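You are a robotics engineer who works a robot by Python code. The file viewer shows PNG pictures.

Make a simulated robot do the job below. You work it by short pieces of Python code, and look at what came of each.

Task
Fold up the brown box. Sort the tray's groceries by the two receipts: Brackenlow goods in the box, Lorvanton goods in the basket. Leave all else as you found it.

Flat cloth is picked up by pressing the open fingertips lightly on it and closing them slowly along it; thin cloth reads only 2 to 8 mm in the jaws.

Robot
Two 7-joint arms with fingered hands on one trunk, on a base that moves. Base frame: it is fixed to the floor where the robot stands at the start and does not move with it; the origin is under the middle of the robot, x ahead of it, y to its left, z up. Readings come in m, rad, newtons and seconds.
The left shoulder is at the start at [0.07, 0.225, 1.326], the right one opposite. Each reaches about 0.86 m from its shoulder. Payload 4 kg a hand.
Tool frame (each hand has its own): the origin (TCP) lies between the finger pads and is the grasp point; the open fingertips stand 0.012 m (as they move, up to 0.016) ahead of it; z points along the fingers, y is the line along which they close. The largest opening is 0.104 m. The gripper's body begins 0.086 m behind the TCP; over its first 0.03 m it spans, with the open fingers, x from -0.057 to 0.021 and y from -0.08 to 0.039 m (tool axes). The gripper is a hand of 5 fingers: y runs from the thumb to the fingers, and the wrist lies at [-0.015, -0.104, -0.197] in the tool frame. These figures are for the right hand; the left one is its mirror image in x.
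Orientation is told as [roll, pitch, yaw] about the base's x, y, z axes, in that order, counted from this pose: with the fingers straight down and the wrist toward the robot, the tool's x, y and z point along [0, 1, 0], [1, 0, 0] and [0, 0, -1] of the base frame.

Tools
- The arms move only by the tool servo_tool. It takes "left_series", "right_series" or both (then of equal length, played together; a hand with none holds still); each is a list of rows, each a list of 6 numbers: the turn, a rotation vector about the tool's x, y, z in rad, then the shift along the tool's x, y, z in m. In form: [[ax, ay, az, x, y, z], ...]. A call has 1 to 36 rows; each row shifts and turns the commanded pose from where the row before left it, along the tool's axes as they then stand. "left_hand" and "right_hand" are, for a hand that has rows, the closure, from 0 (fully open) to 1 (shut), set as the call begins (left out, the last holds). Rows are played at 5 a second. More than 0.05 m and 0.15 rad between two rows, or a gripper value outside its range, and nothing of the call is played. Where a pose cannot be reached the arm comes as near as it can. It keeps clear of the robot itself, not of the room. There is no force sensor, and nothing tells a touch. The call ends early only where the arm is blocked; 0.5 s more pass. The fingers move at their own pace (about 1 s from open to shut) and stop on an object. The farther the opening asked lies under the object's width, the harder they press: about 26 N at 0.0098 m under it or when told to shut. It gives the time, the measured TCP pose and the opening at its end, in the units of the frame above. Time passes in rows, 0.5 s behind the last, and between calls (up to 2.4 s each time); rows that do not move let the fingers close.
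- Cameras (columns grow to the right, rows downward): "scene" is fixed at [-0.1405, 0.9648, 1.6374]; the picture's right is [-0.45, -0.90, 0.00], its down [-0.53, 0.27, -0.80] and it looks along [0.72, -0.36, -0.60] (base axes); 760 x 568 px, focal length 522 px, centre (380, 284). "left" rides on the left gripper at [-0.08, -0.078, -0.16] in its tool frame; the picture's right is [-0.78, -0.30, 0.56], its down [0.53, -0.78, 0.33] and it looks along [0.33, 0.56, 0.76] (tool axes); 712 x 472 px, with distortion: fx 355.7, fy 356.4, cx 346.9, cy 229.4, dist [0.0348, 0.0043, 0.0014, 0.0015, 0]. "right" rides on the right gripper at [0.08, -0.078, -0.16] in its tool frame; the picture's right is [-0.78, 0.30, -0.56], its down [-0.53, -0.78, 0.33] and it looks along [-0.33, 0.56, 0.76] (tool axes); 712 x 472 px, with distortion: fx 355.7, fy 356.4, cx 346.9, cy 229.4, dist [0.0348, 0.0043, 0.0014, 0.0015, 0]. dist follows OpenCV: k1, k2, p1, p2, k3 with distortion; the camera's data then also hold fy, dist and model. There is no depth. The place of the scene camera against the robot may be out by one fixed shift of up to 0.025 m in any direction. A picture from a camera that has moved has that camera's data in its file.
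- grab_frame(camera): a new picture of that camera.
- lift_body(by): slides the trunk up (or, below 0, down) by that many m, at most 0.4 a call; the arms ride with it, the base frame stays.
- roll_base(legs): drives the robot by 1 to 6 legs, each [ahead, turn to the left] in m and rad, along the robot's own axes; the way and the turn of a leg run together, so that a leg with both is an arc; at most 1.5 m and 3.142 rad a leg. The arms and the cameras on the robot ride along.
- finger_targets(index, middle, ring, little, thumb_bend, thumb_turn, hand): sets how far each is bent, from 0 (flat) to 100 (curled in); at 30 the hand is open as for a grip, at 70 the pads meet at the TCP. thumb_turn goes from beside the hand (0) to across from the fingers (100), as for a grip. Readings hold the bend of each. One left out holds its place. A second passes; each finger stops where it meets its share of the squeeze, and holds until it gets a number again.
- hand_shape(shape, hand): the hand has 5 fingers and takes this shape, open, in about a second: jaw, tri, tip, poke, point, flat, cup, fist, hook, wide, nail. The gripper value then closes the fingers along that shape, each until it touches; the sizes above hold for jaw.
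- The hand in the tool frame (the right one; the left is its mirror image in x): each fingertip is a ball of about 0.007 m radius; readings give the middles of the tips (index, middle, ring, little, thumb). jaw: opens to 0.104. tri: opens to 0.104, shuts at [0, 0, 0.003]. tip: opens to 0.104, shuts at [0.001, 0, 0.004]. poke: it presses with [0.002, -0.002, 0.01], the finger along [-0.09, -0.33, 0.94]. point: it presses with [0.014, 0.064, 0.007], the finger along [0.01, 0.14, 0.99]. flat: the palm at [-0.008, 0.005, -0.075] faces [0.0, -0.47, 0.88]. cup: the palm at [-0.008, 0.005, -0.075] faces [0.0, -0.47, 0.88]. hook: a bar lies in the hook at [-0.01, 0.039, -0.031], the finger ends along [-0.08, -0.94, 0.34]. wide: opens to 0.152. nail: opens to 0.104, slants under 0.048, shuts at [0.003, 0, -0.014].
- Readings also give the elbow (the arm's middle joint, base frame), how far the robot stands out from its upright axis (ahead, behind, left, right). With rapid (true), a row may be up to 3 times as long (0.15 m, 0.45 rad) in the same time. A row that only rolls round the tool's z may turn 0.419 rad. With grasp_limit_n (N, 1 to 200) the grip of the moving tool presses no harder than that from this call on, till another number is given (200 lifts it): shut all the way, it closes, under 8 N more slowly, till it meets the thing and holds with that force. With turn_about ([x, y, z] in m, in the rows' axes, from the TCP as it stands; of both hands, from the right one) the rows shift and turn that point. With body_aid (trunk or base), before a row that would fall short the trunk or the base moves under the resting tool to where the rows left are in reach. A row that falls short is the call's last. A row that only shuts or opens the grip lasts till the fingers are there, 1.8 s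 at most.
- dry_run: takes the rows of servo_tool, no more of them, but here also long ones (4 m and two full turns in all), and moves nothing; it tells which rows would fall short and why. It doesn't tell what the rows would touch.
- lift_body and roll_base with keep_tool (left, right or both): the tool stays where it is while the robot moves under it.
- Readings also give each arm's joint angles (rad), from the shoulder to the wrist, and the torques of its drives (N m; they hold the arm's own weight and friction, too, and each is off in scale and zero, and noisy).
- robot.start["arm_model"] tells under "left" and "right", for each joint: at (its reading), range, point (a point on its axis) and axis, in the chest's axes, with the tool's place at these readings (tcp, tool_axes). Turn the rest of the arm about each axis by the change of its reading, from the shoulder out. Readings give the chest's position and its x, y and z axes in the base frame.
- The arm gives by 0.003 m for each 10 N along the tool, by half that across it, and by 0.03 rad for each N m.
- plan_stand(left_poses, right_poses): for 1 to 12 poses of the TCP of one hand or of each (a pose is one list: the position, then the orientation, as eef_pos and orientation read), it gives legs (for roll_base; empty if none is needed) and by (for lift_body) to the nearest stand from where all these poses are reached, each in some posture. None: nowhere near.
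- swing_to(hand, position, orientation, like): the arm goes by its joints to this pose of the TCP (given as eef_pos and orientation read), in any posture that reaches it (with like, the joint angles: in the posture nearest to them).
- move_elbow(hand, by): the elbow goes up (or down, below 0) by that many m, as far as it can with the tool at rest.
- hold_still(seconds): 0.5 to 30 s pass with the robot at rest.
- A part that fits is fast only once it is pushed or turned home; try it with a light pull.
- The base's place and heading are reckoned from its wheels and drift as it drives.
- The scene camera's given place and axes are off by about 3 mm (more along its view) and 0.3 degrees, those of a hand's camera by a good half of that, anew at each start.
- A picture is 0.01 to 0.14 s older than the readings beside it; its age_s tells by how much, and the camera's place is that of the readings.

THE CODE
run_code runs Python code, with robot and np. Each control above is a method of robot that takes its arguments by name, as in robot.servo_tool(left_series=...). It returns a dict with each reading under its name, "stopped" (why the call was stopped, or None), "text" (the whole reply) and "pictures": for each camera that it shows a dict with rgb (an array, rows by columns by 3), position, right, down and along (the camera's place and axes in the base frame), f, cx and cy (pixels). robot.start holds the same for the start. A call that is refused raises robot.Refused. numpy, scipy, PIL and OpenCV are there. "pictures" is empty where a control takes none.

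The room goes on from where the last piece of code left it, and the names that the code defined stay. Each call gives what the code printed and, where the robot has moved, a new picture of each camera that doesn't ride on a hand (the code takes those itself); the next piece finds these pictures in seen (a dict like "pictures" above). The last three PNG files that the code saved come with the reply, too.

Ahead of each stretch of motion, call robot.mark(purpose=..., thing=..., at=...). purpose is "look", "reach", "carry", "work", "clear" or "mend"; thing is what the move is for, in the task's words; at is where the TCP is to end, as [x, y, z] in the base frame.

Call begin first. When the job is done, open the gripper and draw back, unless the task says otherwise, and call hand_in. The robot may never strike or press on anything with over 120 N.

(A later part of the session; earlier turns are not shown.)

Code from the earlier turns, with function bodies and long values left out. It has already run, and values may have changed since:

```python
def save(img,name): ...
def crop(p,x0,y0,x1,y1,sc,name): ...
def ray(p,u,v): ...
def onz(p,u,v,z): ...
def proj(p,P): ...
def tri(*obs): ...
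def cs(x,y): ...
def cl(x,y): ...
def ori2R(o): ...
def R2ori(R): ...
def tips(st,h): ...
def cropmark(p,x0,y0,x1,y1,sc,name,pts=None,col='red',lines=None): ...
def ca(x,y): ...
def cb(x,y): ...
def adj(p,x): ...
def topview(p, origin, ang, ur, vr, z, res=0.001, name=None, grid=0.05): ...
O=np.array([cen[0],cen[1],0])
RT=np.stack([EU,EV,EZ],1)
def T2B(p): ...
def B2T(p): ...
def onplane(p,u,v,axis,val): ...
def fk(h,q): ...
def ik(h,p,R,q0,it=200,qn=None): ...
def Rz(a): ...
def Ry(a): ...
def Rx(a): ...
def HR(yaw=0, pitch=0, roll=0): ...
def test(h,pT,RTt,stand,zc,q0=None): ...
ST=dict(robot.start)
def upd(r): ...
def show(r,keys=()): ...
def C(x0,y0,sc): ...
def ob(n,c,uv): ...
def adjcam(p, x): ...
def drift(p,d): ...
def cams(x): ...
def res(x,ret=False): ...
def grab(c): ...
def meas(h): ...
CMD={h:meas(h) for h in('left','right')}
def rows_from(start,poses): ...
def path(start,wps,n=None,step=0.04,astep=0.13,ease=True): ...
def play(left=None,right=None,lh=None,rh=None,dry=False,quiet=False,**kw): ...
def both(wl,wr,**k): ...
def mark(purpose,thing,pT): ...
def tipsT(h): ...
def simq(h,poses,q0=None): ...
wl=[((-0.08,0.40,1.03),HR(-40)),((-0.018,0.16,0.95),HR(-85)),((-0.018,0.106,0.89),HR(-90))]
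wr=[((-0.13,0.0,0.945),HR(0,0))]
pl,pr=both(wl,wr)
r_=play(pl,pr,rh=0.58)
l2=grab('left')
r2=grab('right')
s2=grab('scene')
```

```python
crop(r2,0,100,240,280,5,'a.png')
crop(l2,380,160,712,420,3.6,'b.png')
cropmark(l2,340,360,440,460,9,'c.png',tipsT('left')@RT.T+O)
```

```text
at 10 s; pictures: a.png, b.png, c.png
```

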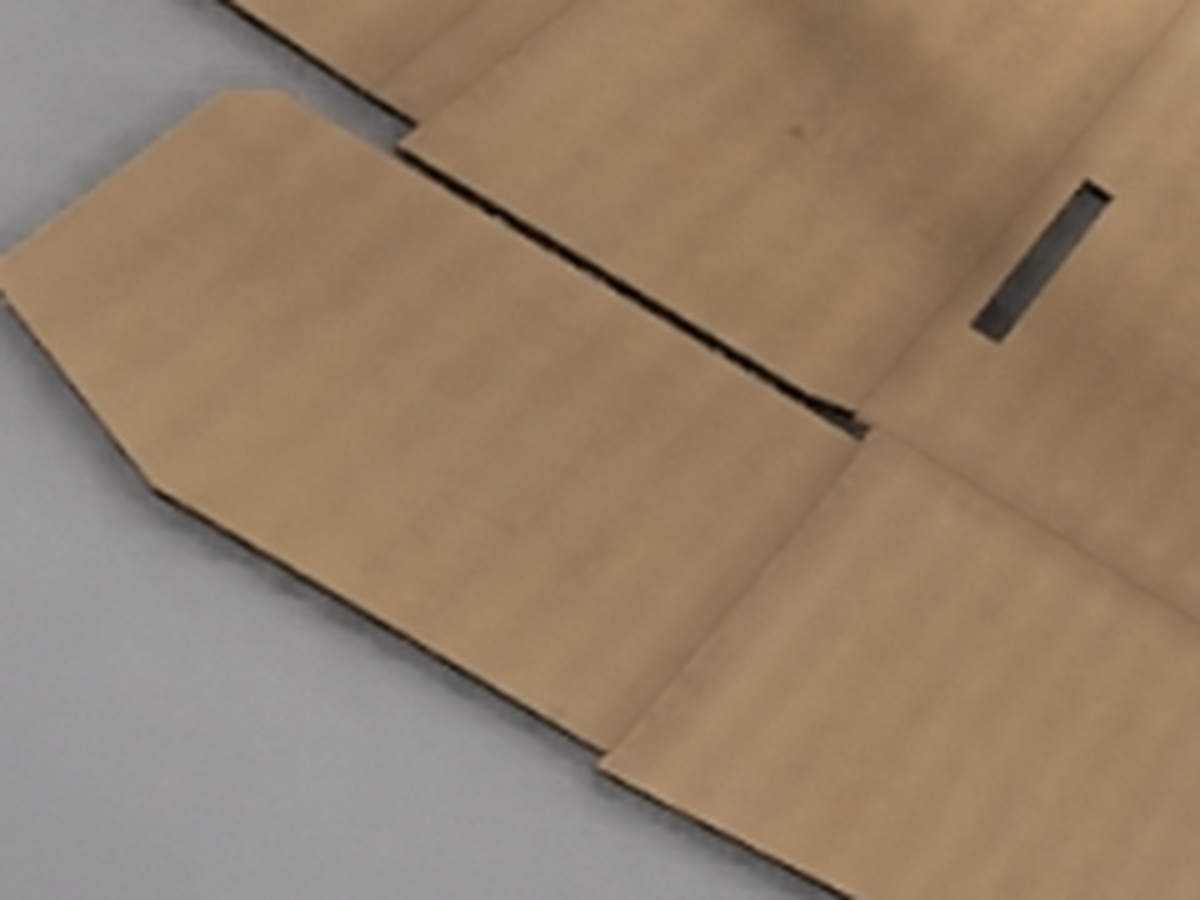

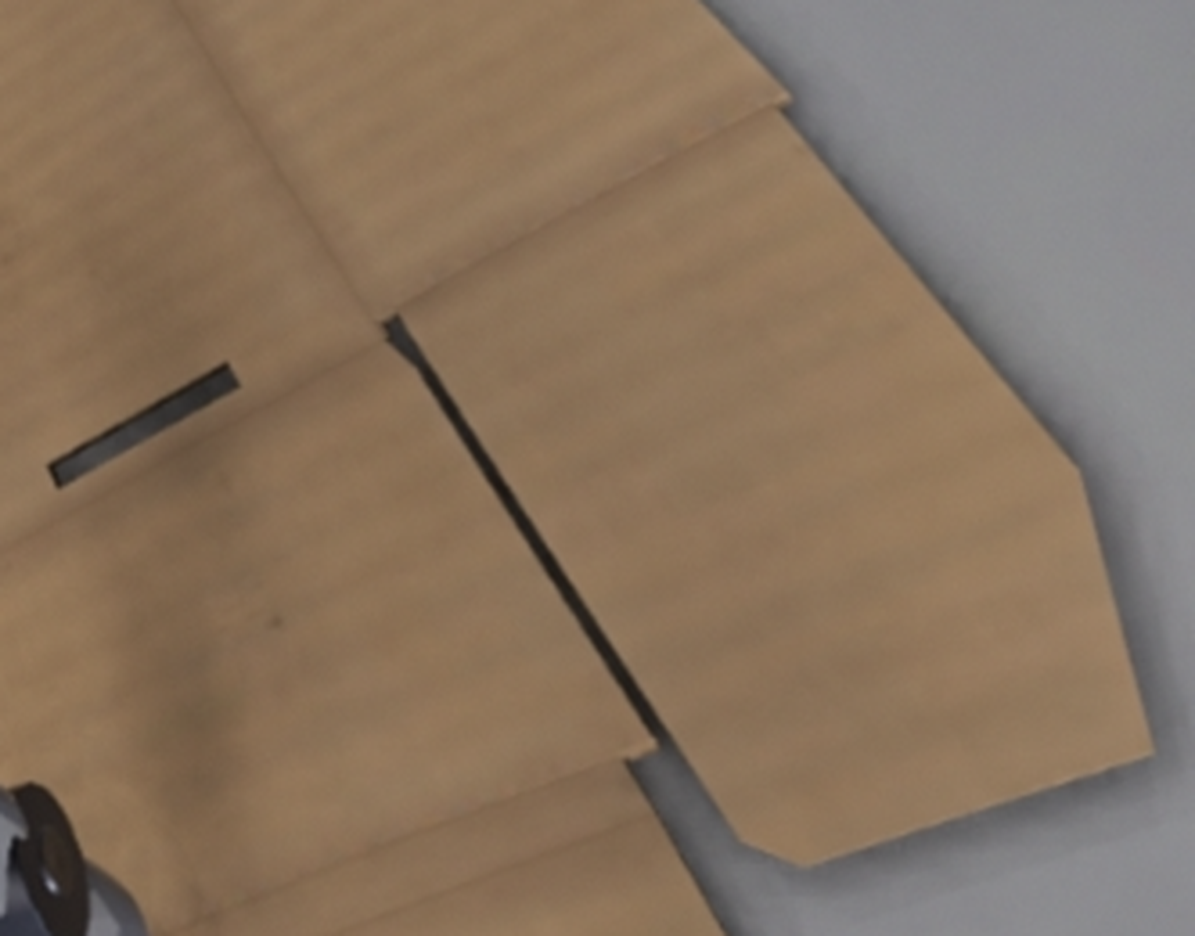

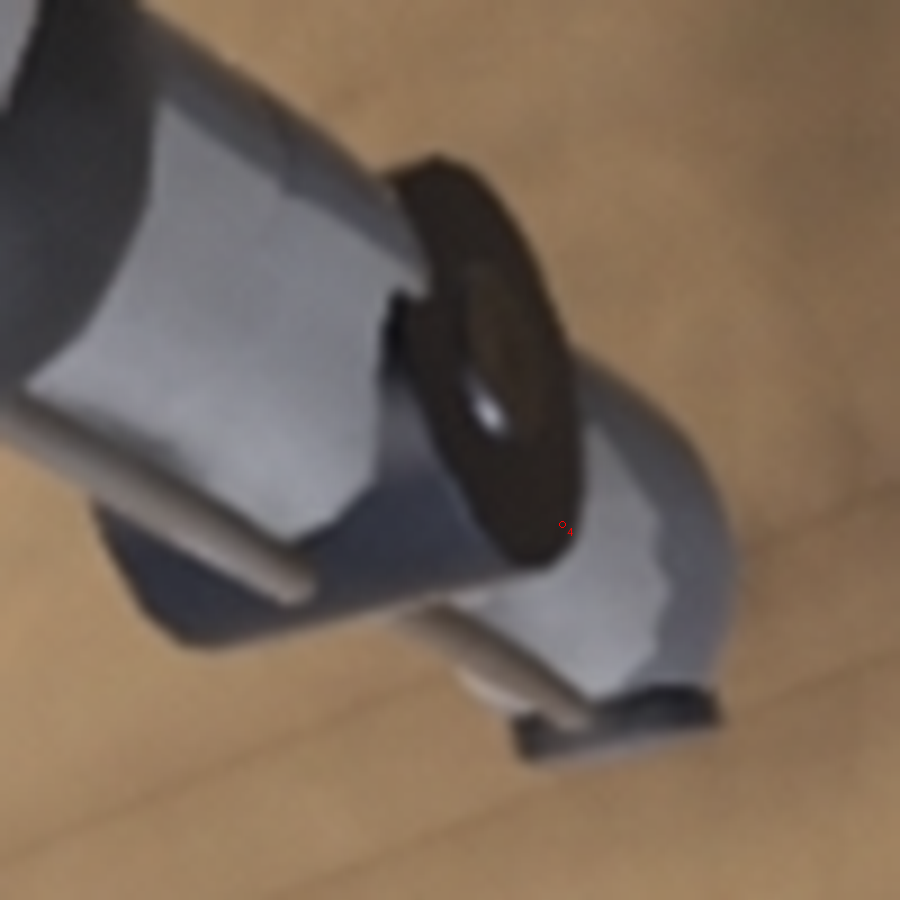

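```python
ca_=C(0,100,5);cb_=C(380,160,3.6)
pp=dict(wallcorner=((598,766),(792,99)),cham=((152,485),(1079,467)),eartip=((222,92),(806,866)),eartip2=((284,91),(742,842)),outerc=((398,146),(656,744)),slotroot=((864,436),(398,314)),slot1=((997,343),(227,362)),slot2=((971,324),(240,384)),slot3=((1087,180),(59,489)),slot4=((1113,196),(47,466)),dot=((797,131),(276,622)))
for k,(a,b) in pp.items():
    X_,e=tri((r2,*ca_(*a)),(l2,*cb_(*b)));print(k,B2T(X_),np.round(e[0]*1000,2))
for nm,uv in dict(Rslot1=(307,80),Rslot2=(335,56),Rslot3=(245,137),Rslot4=(266,118),cornerNR=(353,35),cornerFR=(227,149)).items(): print(nm,B2T(onz(l2,*uv,0.861)))
for nm,uv in dict(o1=(273,60),slotF1=(264,76),slotF2=(251,98),edgeF=(380,134),edgeF2=(408,161),edgeN=(300,347),edgeN2=(200,294),NRcham=(445,416)).items(): print(nm,B2T(onz(r2,*uv,0.861)))
```

```text
wallcorner [-0.1418  0.1069  0.8598] 0.9
cham [-0.1361  0.1588  0.86  ] 0.88
eartip [-0.0901  0.1842  0.8579] 0.73
eartip2 [-0.0859  0.1803  0.8582] 0.69
outerc [-0.0839  0.1685  0.8576] 0.57
slotroot [-0.0865  0.1066  0.8601] 0.68
slot1 [-0.0617  0.1001  0.8598] 0.08
slot2 [-0.0618  0.1044  0.8602] 0.07
slot3 [-0.0273  0.1041  0.8588] 0.15
slot4 [-0.0271  0.0997  0.8591] 0.22
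dot [-0.0496  0.1376  0.8587] 0.11
Rslot1 [-0.0301 -0.1246  0.861 ]
Rslot2 [-0.0638 -0.1222  0.861 ]
Rslot3 [ 0.056  -0.1247  0.861 ]
Rslot4 [ 0.0253 -0.1244  0.861 ]
cornerNR [-0.0865 -0.1271  0.861 ]
cornerFR [ 0.0827 -0.1309  0.861 ]
o1 [0.0808 0.1055 0.861 ]
slotF1 [0.0561 0.1033 0.861 ]
slotF2 [0.0246 0.1009 0.861 ]
edgeF [ 0.0994 -0.0242  0.861 ]
edgeF2 [ 0.0947 -0.0685  0.861 ]
edgeN [-0.1426 -0.0258  0.861 ]
edgeN2 [-0.1417  0.0539  0.861 ]
NRcham [-0.1372 -0.1773  0.861 ]
at 10 s; pictures: none, as the robot has not moved
```

```python
ZB=0.859;ZT=0.857
tau0={h:np.array(ST[h+'_joint torques']) for h in('left','right')}
def force(h,t0):
    q=ST[h+'_joint angles'];pp,RR,pts,axs=fk(h,q);J=np.cross(axs,pp-pts);dt=np.array(ST[h+'_joint torques'])-t0
    w=1/np.array([0.8,0.8,0.6,0.4,0.15,0.15,0.1]);F=np.linalg.lstsq(J*w[:,None],dt*w,rcond=None)[0]
    return (RT.T@np.array(ST['chest axes']).T@F).round(1)
mark('reach','brown box',(-0.018,0.106,0.866))
r_=play([((-0.018,0.106,0.878),HR(-90)),((-0.018,0.106,0.870),HR(-90)),((-0.018,0.106,0.866),HR(-90))])
print(force('left',tau0['left']),r_['left_fingertips'],r_['left_bend']);print(tipsT('left'))
l3=grab('left');r3=grab('right');save(l3['rgb'],'l.png');save(r3['rgb'],'r.png')
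```

```text
t 11.6 stopped None
left T [-0.0188  0.1045  0.8737] rpyT [  0.2  -1.2 -90. ] open 0.1029 jaw elbow [-0.246  0.408  1.087]
   q [0.712, 0.014, -0.853, 1.059, 1.058, -1.148, -0.977] tau [11.03, -2.56, 1.66, 3.52, -0.39, 0.26, -0.01]
right T [-0.1311  0.0008  0.945 ] rpyT [-0.1 -0.1 -0. ] open 0.0439 nail elbow [-0.477 -0.173  1.027]
   q [-0.08, 0.466, -0.342, 2.288, 0.096, -1.452, 0.548] tau [5.86, 3.55, 2.68, 6.66, -0.54, 0.54, 0.03]
base [-0.5418  0.1987] -0.24 chest z 1.3278
  err left [-0.8 -1.5  7.7] [-1.2 -0.2 -0. ]
  err right [-1.1  0.8  0. ] [-0.1 -0.1 -0. ]
[ -0.1  -1.6 -12.2] [[-0.0061, 0.0576, 0.0022], [0.0098, 0.0581, 0.0038], [0.0274, 0.0597, -0.0001], [0.0429, 0.0568, -0.0184], [-0.0004, -0.0602, 0.0022]] [30.0, 31.0, 30.0, 30.0, 30.0, 97.0]
[[-0.025   0.0469  0.8727]
 [-0.0091  0.0463  0.8712]
 [ 0.0085  0.0448  0.8752]
 [ 0.024   0.0481  0.8935]
 [-0.0192  0.1647  0.8702]]
at 12 s; pictures: scene, l.png, r.png
```

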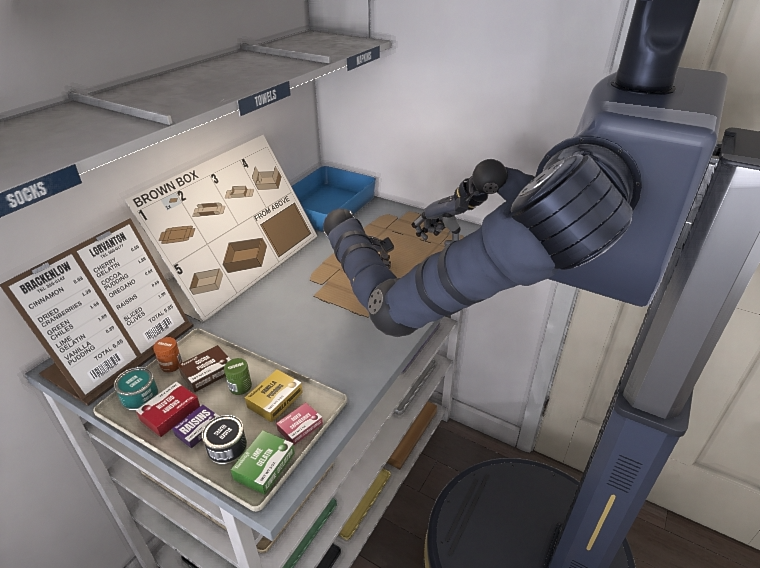

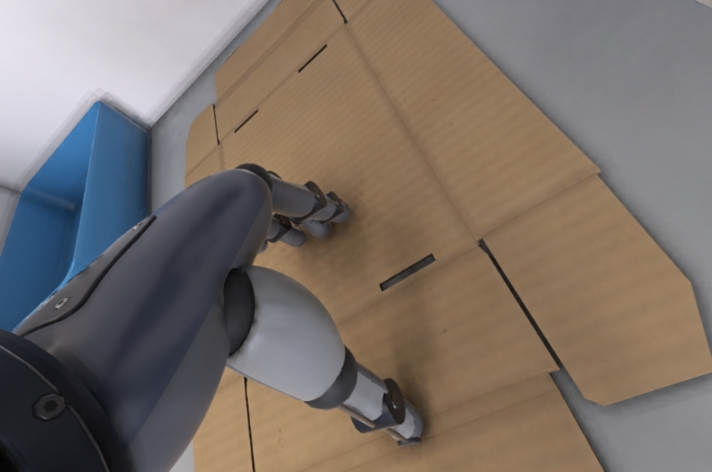

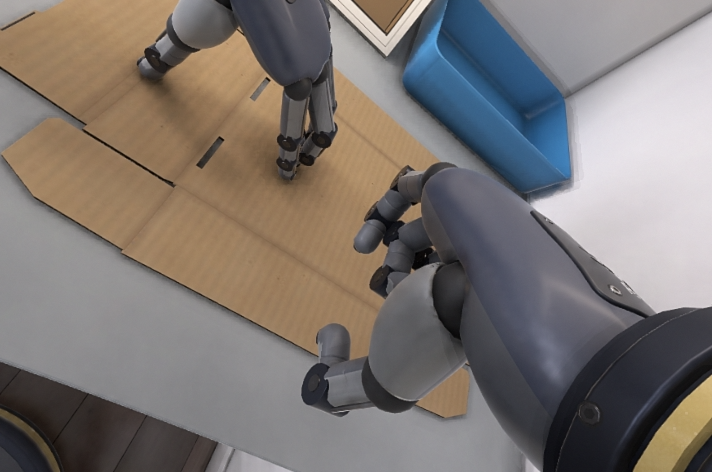

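```python
def toolray(p,h,u,v,xval,st=None):
    st=st or ST
    R=ori2R(st[h+'_orientation']);o,d=ray(p,u,v);o=R.T@(o-np.array(st[h+'_eef_pos']));d=R.T@d
    return o+d*(xval-o[0])/d[0]
crop(r3,285,305,385,425,9,'a.png')
crop(r3,335,160,435,270,9,'b.png')
crop(r3,260,130,340,200,12,'c.png')
cc=C(280,150,4)
for xv in(0.008,0.010): print('thumb IP',toolray(r3,'right',*cc(138,935),xv))
for xv in(0.007,0.009): print('idx DIP',toolray(r3,'right',*cc(366,245),xv),'PIP',toolray(r3,'right',*cc(482,110),xv))
cc=C(340,360,9)
for xv in(-0.008,-0.010):print('L thumb IP',toolray(l3,'left',*cc(497,350),xv))
print('L nail',toolray(l3,'left',*cc(720,720),-0.004),toolray(l3,'left',*cc(525,760),-0.004))
```

```text
thumb IP [ 0.008  -0.0495 -0.0243]
thumb IP [ 0.01   -0.0503 -0.0281]
idx DIP [ 0.007   0.0462 -0.0201] PIP [ 0.007   0.0612 -0.0395]
idx DIP [ 0.009   0.0428 -0.024 ] PIP [ 0.009   0.0574 -0.0429]
L thumb IP [-0.008  -0.057  -0.0186]
L thumb IP [-0.01   -0.0576 -0.0227]
L nail [-0.004  -0.0717 -0.0016] [-0.004  -0.0713 -0.0208]
at 12 s; pictures: a.png, b.png, c.png
```

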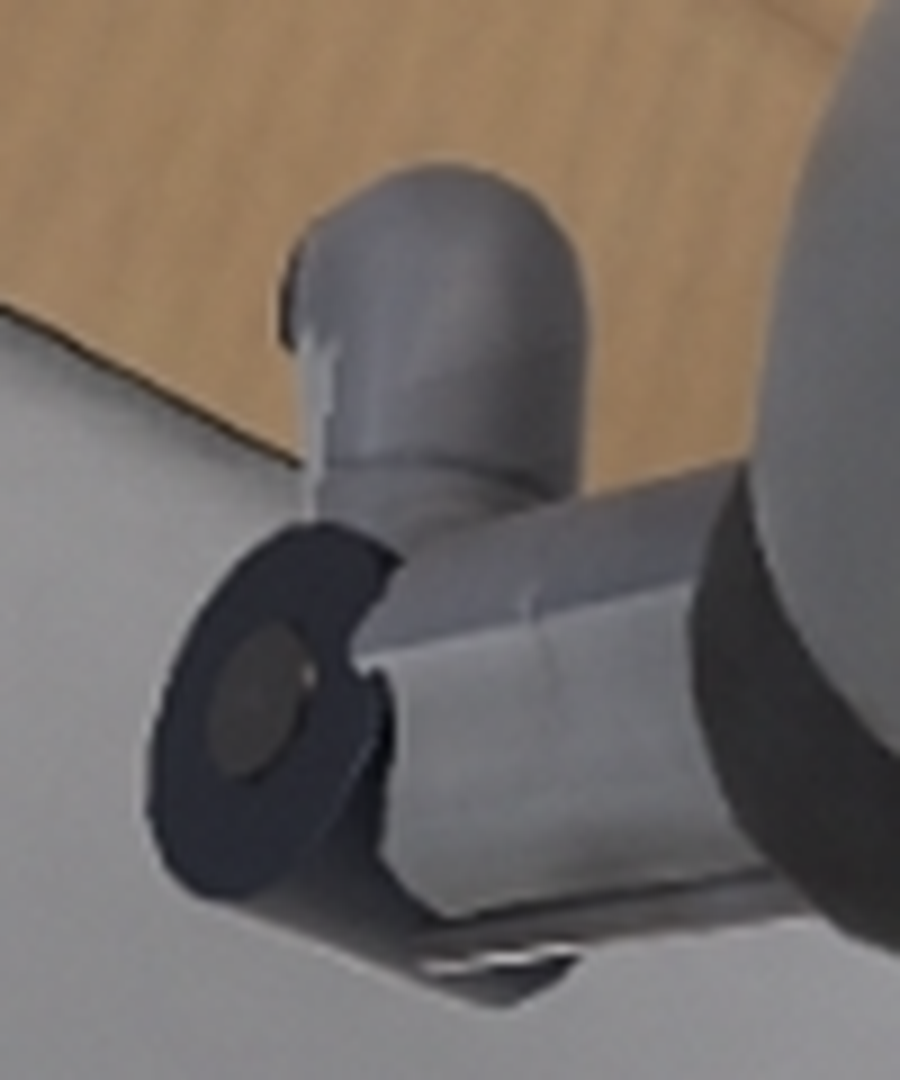

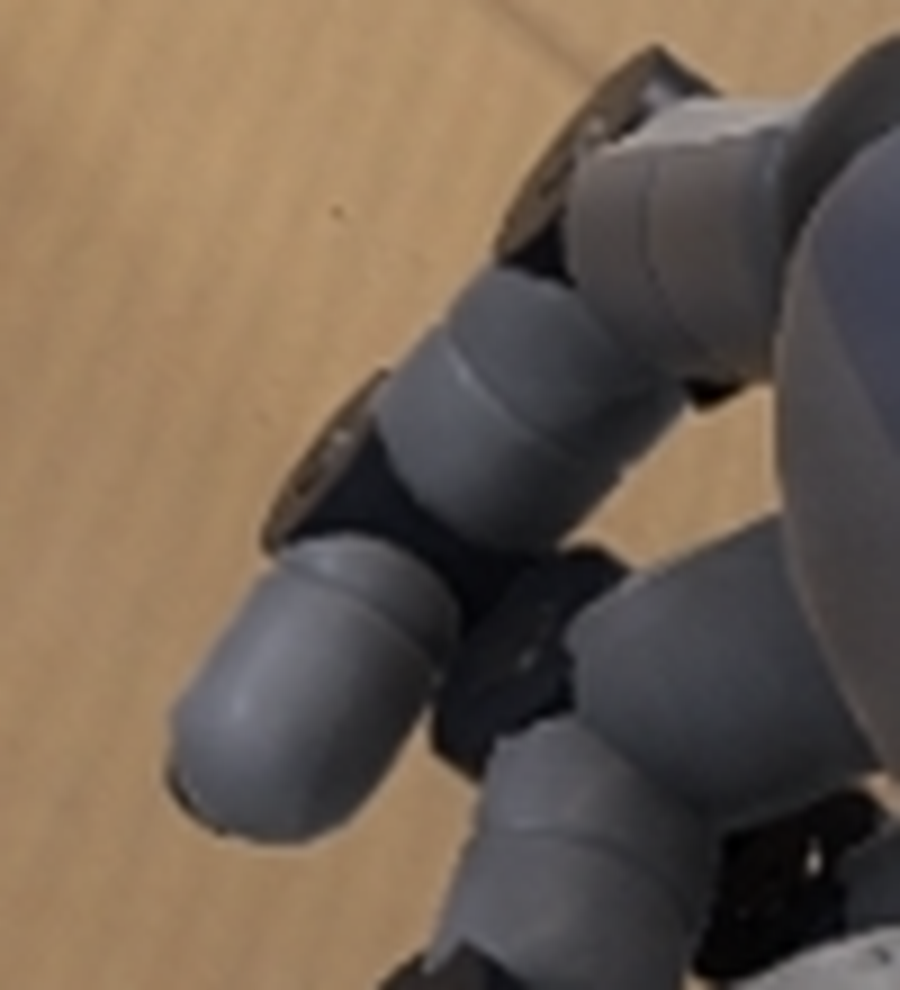

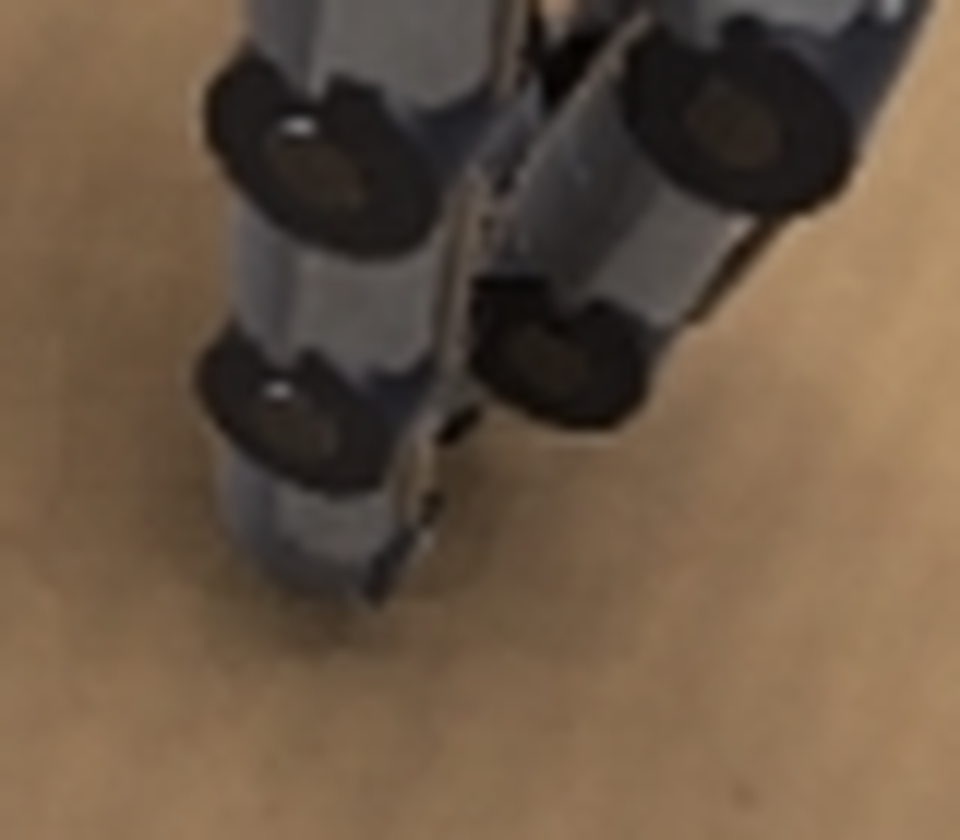

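```python
def tcp_for(tipT,R,tool_pt): return np.array(tipT,float)-R@np.array(tool_pt)
TH=np.array([0.0008,-0.029,-0.0146]);IX=np.array([0.0006,0.029,-0.0137])
mark('work','brown box',(-0.018,0.196,0.872))
wl=[((-0.018,0.116,0.869),HR(-90)),((-0.018,0.196,0.869),HR(-90))]
Rr=HR(0,10);wr=[(tcp_for((-0.158,0.035,0.89),Rr,TH),Rr)]
pl,pr=both(wl,wr,step=0.02)
print(simq('right',pr)[-1])
r_=play(pl,pr)
print(tipsT('right'));print(force('left',tau0['left']))
l4=grab('left');r4=grab('right');save(l4['rgb'],'l.png');save(r4['rgb'],'r.png')
```

```text
(array([-0.2265,  0.383 , -0.4421,  2.1261, -0.2284, -1.0592,  0.6535]), np.float64(5.961108277458271e-07), array([-0.5268, -0.1429,  1.0226]), array([-0.264 ,  0.0193,  1.0569]))
t 13.9 stopped None
left T [-0.0184  0.1931  0.8739] rpyT [  0.1  -1.  -90. ] open 0.1037 jaw elbow [-0.261  0.478  1.077]
   q [0.653, 0.215, -0.791, 1.232, 1.136, -1.227, -1.031] tau [12.48, 2.0, 3.47, 4.13, -0.27, -0.09, 0.0]
right T [-0.1249  0.0341  0.8808] rpyT [ 0.1 -9.7  0.1] open 0.0442 nail elbow [-0.525 -0.149  1.023]
   q [-0.223, 0.393, -0.454, 2.136, -0.229, -1.072, 0.665] tau [4.3, 2.98, 2.18, 7.25, -0.45, 0.79, -0.05]
base [-0.5418  0.1987] -0.24 chest z 1.3267
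  err left [-0.4 -2.9  4.9] [-1.  -0.1 -0. ]
  err right [ 2.  -0.1  0.1] [0.1 0.3 0.1]
[[-0.0986  0.0347  0.8992]
 [-0.1368  0.0252  0.9263]
 [-0.1408  0.0091  0.9332]
 [-0.1432 -0.0037  0.9411]
 [-0.1559  0.0348  0.8903]]
[-1.4  4.5 -5.6]
at 14 s; pictures: scene, l.png, r.png
```

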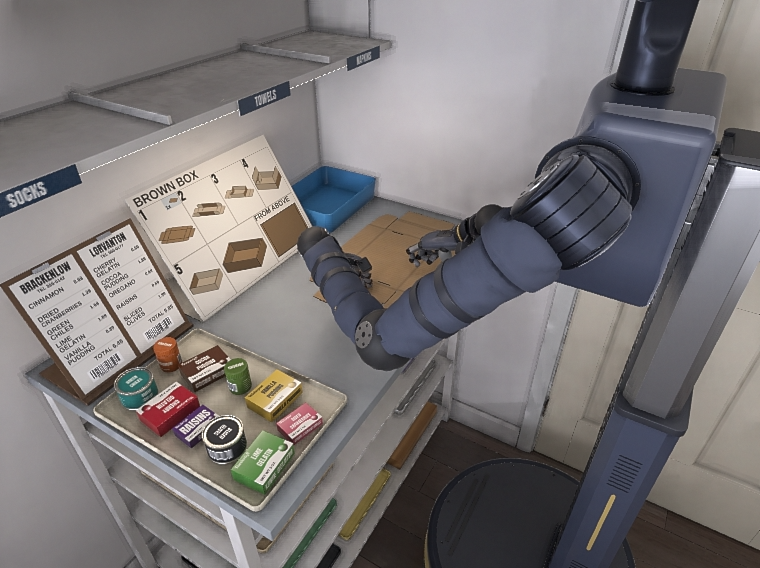

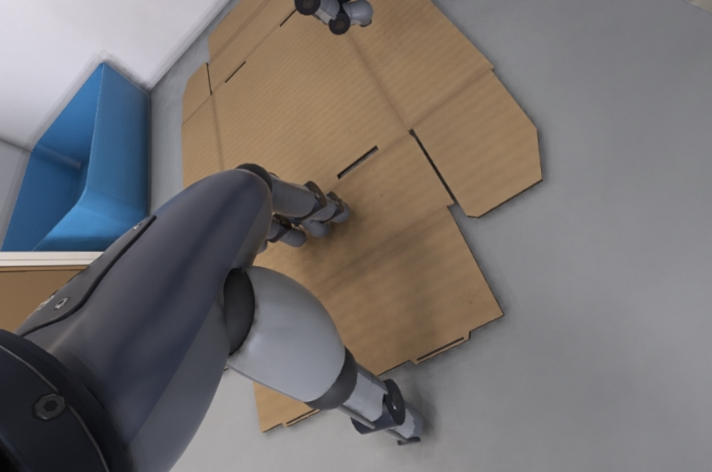

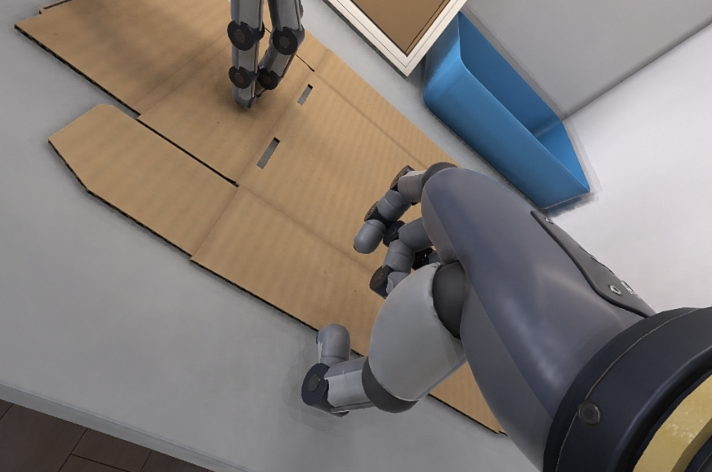

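```python
for nm,uv in dict(wallcorner=(494,68),slotroot=(412,129),e2=(504,315),eartip=(480,217)).items(): print(nm,B2T(onz(l4,*uv,0.859)))
for nm,uv in dict(wallcorner=(190,259),slotroot=(239,184),edge1=(260,298),edge2=(440,399),e2=(15,26)).items(): print(nm,B2T(onz(r4,*uv,0.859)))
for vv in(-0.015,):
    pr=path(CMD['right'],[(tcp_for((-0.158,vv,0.87),Rr,TH),Rr)]);print(simq('right',pr)[-1])
crop(l4,330,310,520,460,6,'a.png')
```

```text
wallcorner [-0.1425  0.1071  0.859 ]
slotroot [-0.0864  0.1062  0.859 ]
e2 [-0.0764  0.2319  0.859 ]
eartip [-0.0911  0.1845  0.859 ]
wallcorner [-0.141   0.1072  0.859 ]
slotroot [-0.0824  0.1072  0.859 ]
edge1 [-0.1413  0.0673  0.859 ]
edge2 [-0.1416 -0.0693  0.859 ]
e2 [-0.0766  0.2303  0.859 ]
(array([-0.277 ,  0.5093, -0.3685,  2.0878, -0.1371, -0.9323,  0.688 ]), np.float64(4.039734810766347e-06), array([-0.5345, -0.1835,  1.041 ]), array([-0.264 , -0.0308,  1.0368]))
at 14 s; pictures: a.png
```

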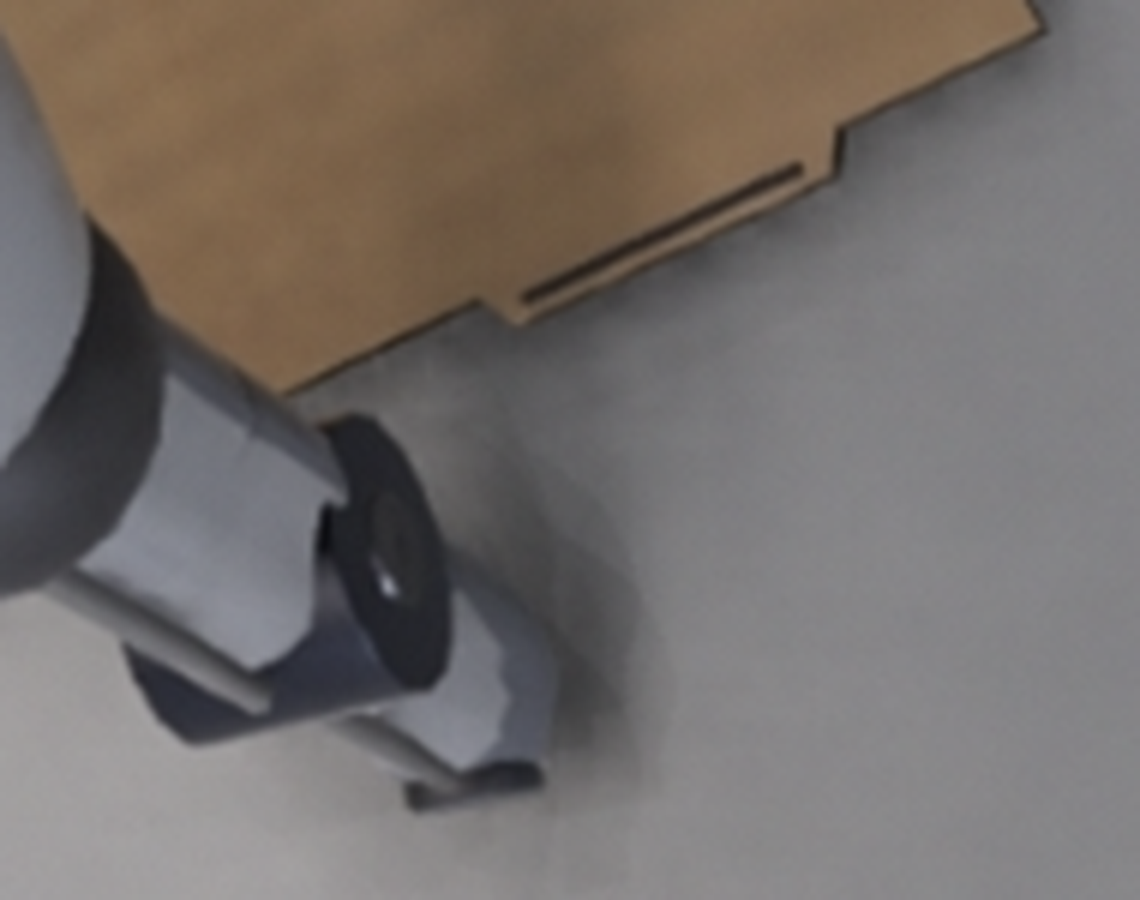

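```python
mark('reach','brown box',tcp_for((-0.156,-0.015,0.867),Rr,TH))
tau0['right']=np.array(ST['right_joint torques'])
wl=[((-0.018,0.190,0.886),HR(-90)),((-0.018,0.125,0.888),HR(-90)),((-0.018,0.116,0.878),HR(-90)),((-0.018,0.116,0.866),HR(-90))]
wr=[(tcp_for((-0.157,-0.012,0.886),Rr,TH),Rr),(tcp_for((-0.157,-0.015,0.875),Rr,TH),Rr),(tcp_for((-0.157,-0.015,0.866),Rr,TH),Rr)]
pl,pr=both(wl,wr,step=0.018)
r_=play(pl,pr)
print(tipsT('right')[[0,4]],r_['right_fingertips']);print(force('left',tau0['left']),force('right',tau0['right']))
def look(which='lr',tag=None):
    global Lp,Rp,Sp
    Lp=grab('left');Rp=grab('right');Sp=grab('scene')
    if 'l' in which: save(Lp['rgb'],'l.png')
    if 'r' in which: save(Rp['rgb'],'r.png')
look()
```

```text
t 16.0 stopped None
left T [-0.019   0.1155  0.8729] rpyT [  0.3  -0.9 -89.9] open 0.1029 jaw elbow [-0.245  0.419  1.082]
   q [0.703, 0.037, -0.845, 1.089, 1.058, -1.162, -0.974] tau [11.16, -2.98, 1.72, 4.07, -0.15, -0.02, 0.01]
right T [-0.1273 -0.0146  0.8578] rpyT [-0.  -9.9  0.1] open 0.0442 nail elbow [-0.537 -0.181  1.036]
   q [-0.272, 0.497, -0.363, 2.075, -0.129, -0.927, 0.67] tau [2.42, 4.09, 2.04, 6.07, -0.2, 0.37, -0.08]
base [-0.5418  0.1987] -0.24 chest z 1.3261
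  err left [-1.  -0.5  6.9] [-0.9 -0.3  0.1]
  err right [-1.4  1.2  1.1] [-0.   0.1  0.1]
[[-0.1011 -0.0139  0.8763]
 [-0.1584 -0.0138  0.8672]] [[0.0006, 0.029, -0.0137], [-0.0088, -0.0041, -0.0469], [-0.0249, -0.0069, -0.0544], [-0.0377, -0.0079, -0.0626], [0.0008, -0.029, -0.0146]]
[ -1.6  -0.8 -10.3] [-1.3 -0.4 -2.3]
at 16 s; pictures: scene, l.png, r.png
```

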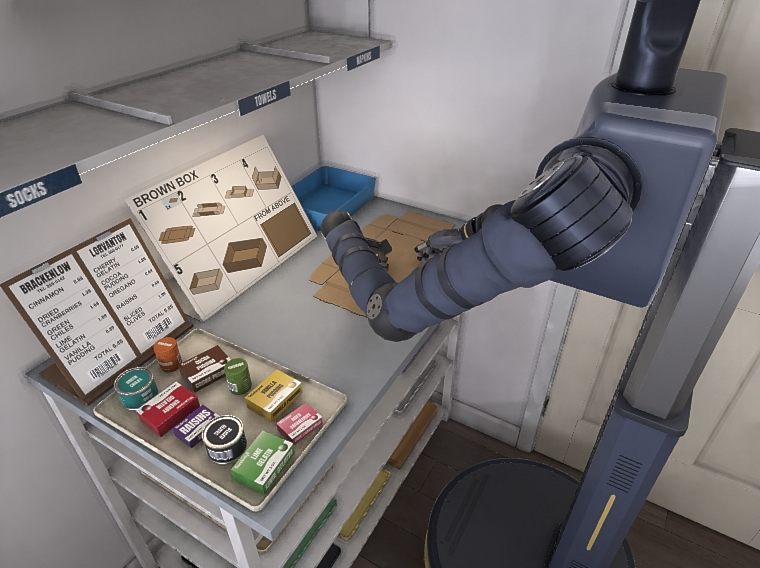

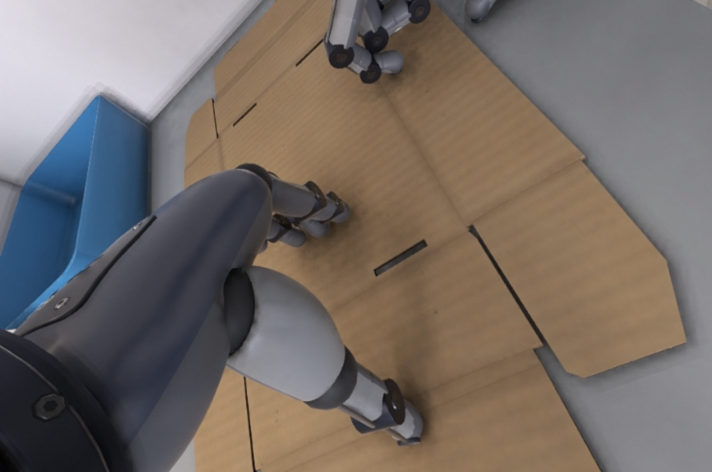

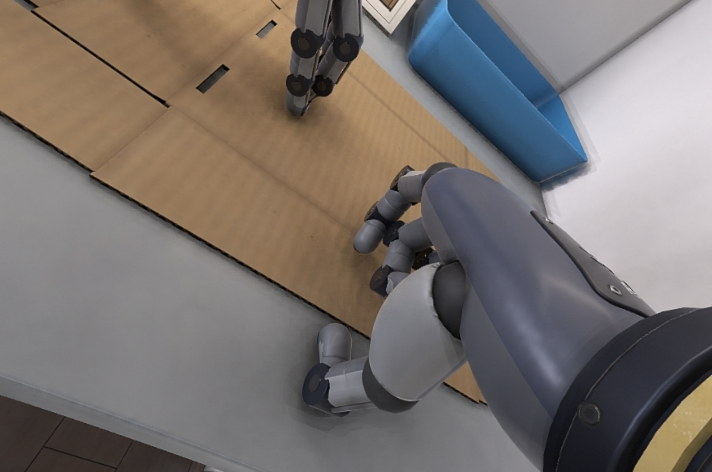

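```python
cropmark(Lp,430,0,530,60,10,'a.png',tips(ST,'right'))
crop(Rp,270,280,400,430,7,'b.png')
```

```text
at 16 s; pictures: a.png, b.png
```

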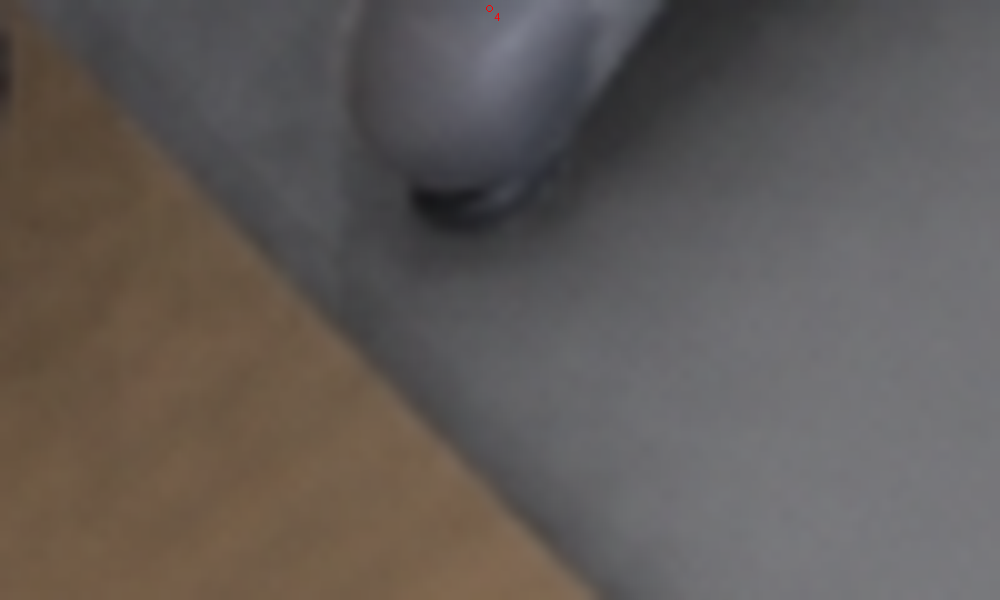

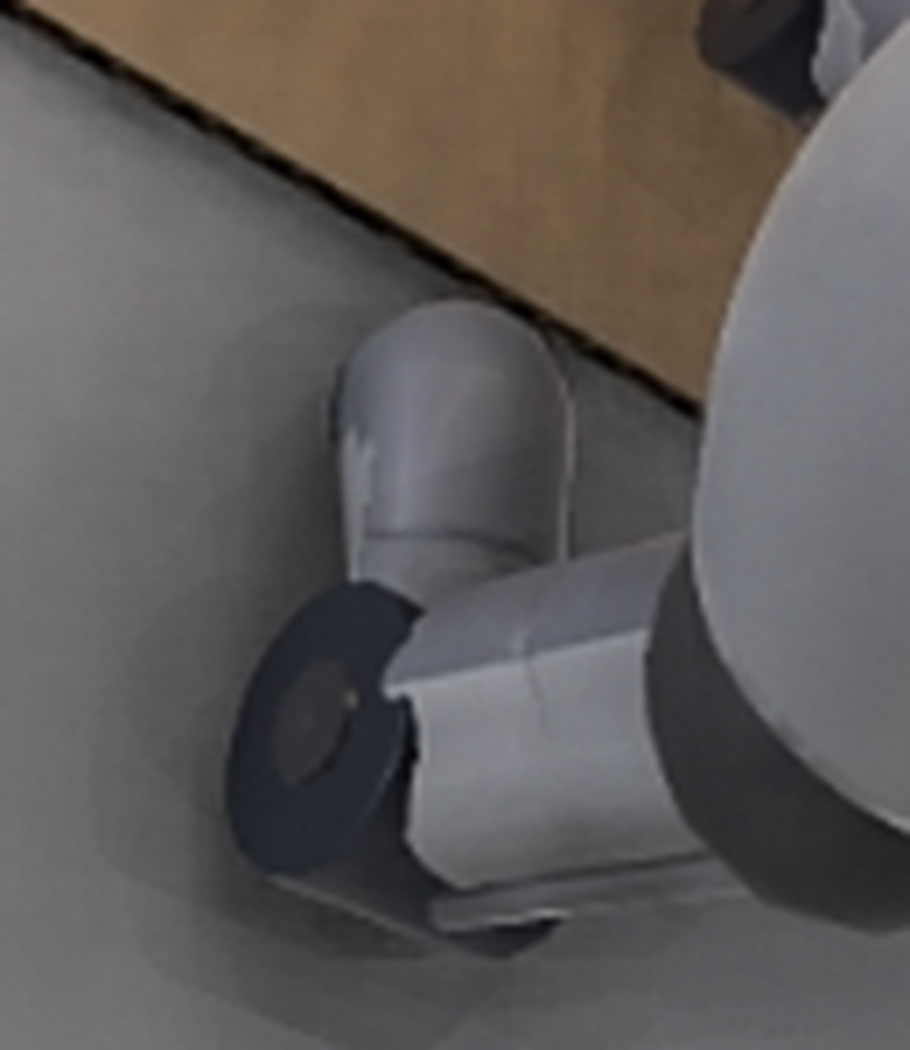

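```python
mark('work','brown box',tcp_for((-0.141,-0.015,0.864),Rr,TH))
pr=[(tcp_for((u,-0.015,z),Rr,TH),Rr) for u,z in[(-0.154,0.8635),(-0.149,0.863),(-0.145,0.863),(-0.141,0.863)]]
r_=play(None,pr)
print(tipsT('right')[[0,4]],r_['right_fingertips']);print(force('left',tau0['left']),force('right',tau0['right']))
look('')
cropmark(Lp,400,0,530,70,8,'a.png',tips(ST,'right'))
crop(Rp,270,280,400,430,6,'b.png')
```

```text
t 17.3 stopped None
left T [-0.0196  0.1163  0.8723] rpyT [  0.5  -1.  -89.6] open 0.1037 jaw elbow [-0.247  0.415  1.08 ]
   q [0.702, 0.038, -0.845, 1.089, 1.054, -1.161, -0.974] tau [11.55, -3.92, 1.09, 4.29, 0.11, -0.49, 0.1]
right T [-0.1147 -0.0142  0.8593] rpyT [-0.1 -9.6  0.2] open 0.0458 nail elbow [-0.52  -0.178  1.033]
   q [-0.227, 0.49, -0.37, 2.047, -0.105, -0.941, 0.654] tau [4.73, 4.53, 2.47, 3.15, -0.55, 1.08, 0.01]
base [-0.5418  0.1987] -0.24 chest z 1.3255
  err left [-1.6  0.3  6.3] [-1.  -0.5  0.4]
  err right [-4.8  1.6  5.6] [-0.1  0.4  0.1]
[[-0.0884 -0.0135  0.8777]
 [-0.1478 -0.0142  0.8692]] [[0.0006, 0.029, -0.0137], [-0.0088, -0.0041, -0.0469], [-0.0249, -0.0069, -0.0544], [-0.0377, -0.0079, -0.0626], [0.0, -0.031, -0.0153]]
[-3.9  0.  -8.8] [ 11.7   0.9 -13. ]
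at 17 s; pictures: scene, a.png, b.png
```

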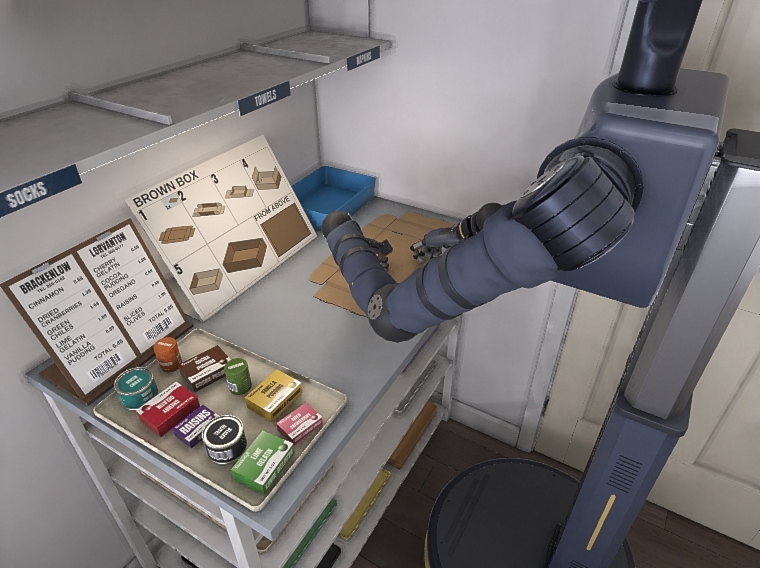

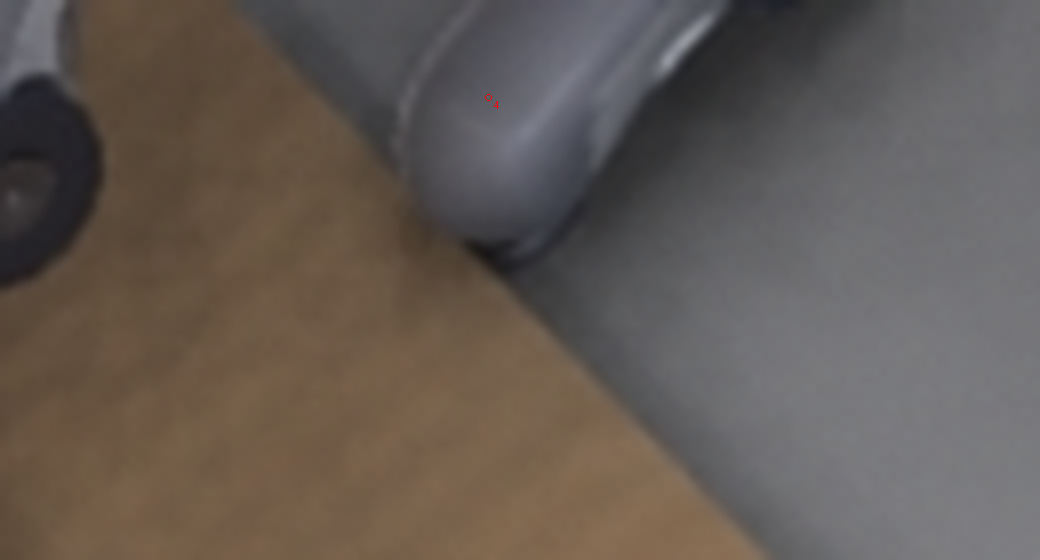

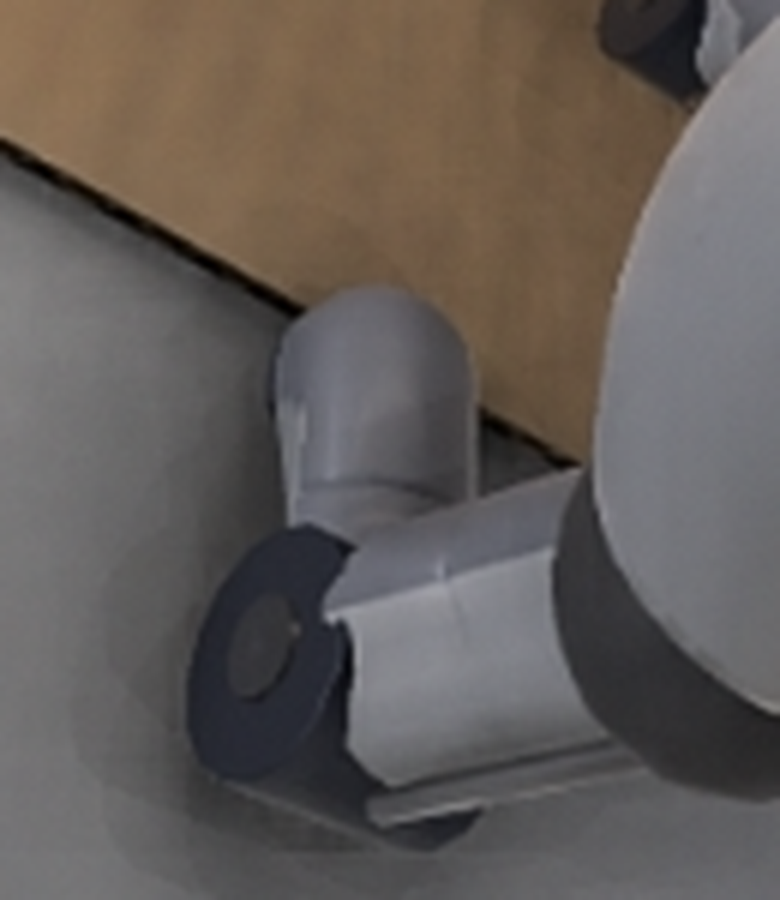

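```python
pr=[(tcp_for((u,-0.015,z),Rr,TH),Rr) for u,z in[(-0.1425,0.867),(-0.143,0.871),(-0.143,0.876),(-0.1415,0.882),(-0.139,0.888)]]
r_=play(None,pr)
print(tipsT('right')[[0,4]],r_['right_fingertips'][4]);print(force('left',tau0['left']),force('right',tau0['right']))
look('lr')
cropmark(Lp,400,0,530,70,8,'a.png',tips(ST,'right'))
```

```text
t 18.9 stopped None
left T [-0.0179  0.1138  0.8745] rpyT [  0.3  -1.2 -89.9] open 0.1039 jaw elbow [-0.247  0.415  1.08 ]
   q [0.702, 0.038, -0.845, 1.091, 1.059, -1.161, -0.976] tau [11.79, -2.39, 1.56, 3.2, -0.36, -0.63, 0.09]
right T [-0.108  -0.0156  0.8789] rpyT [ -0.1 -10.3   0.1] open 0.0439 nail elbow [-0.514 -0.185  1.036]
   q [-0.206, 0.511, -0.37, 2.094, -0.087, -0.99, 0.66] tau [4.71, 5.07, 2.92, 6.88, -0.51, 0.76, -0.01]
base [-0.5418  0.1987] -0.24 chest z 1.3279
  err left [ 0.1 -2.2  8.5] [-1.2 -0.3  0.1]
  err right [-0.1  0.2  0.2] [-0.1 -0.3  0.1]
[[-0.0819 -0.015   0.8976]
 [-0.1405 -0.0143  0.8883]] [0.0014, -0.0303, -0.0151]
[-3.1  2.2 -9.6] [ 0.9 -0.9 -0.5]
at 19 s; pictures: scene, l.png, r.png, a.png
```

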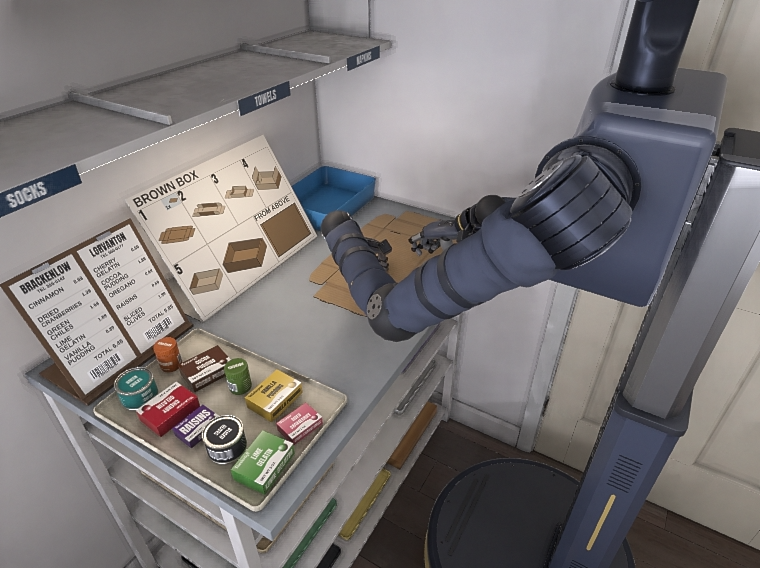

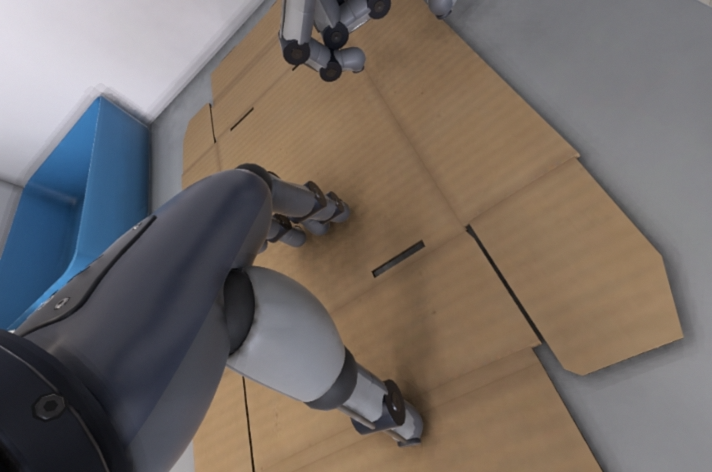

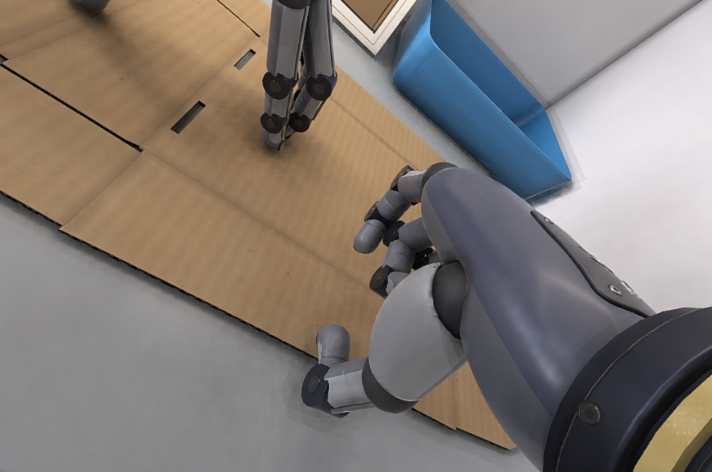

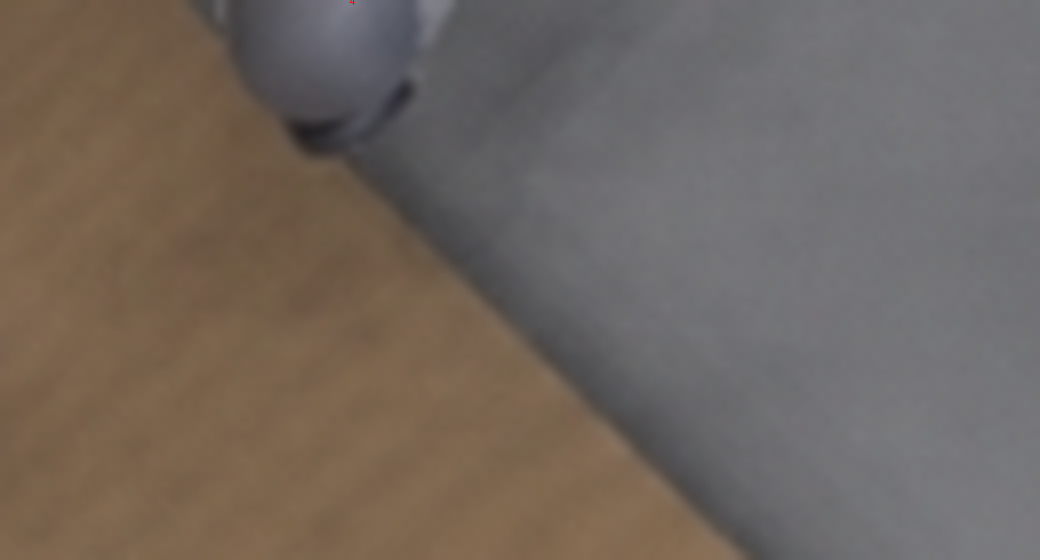

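```python
crop(Lp,440,120,712,400,4,'a.png');crop(Rp,0,90,260,300,4.5,'b.png');crop(Rp,380,380,540,472,6,'c.png')
```

```text
at 19 s; pictures: a.png, b.png, c.png
```

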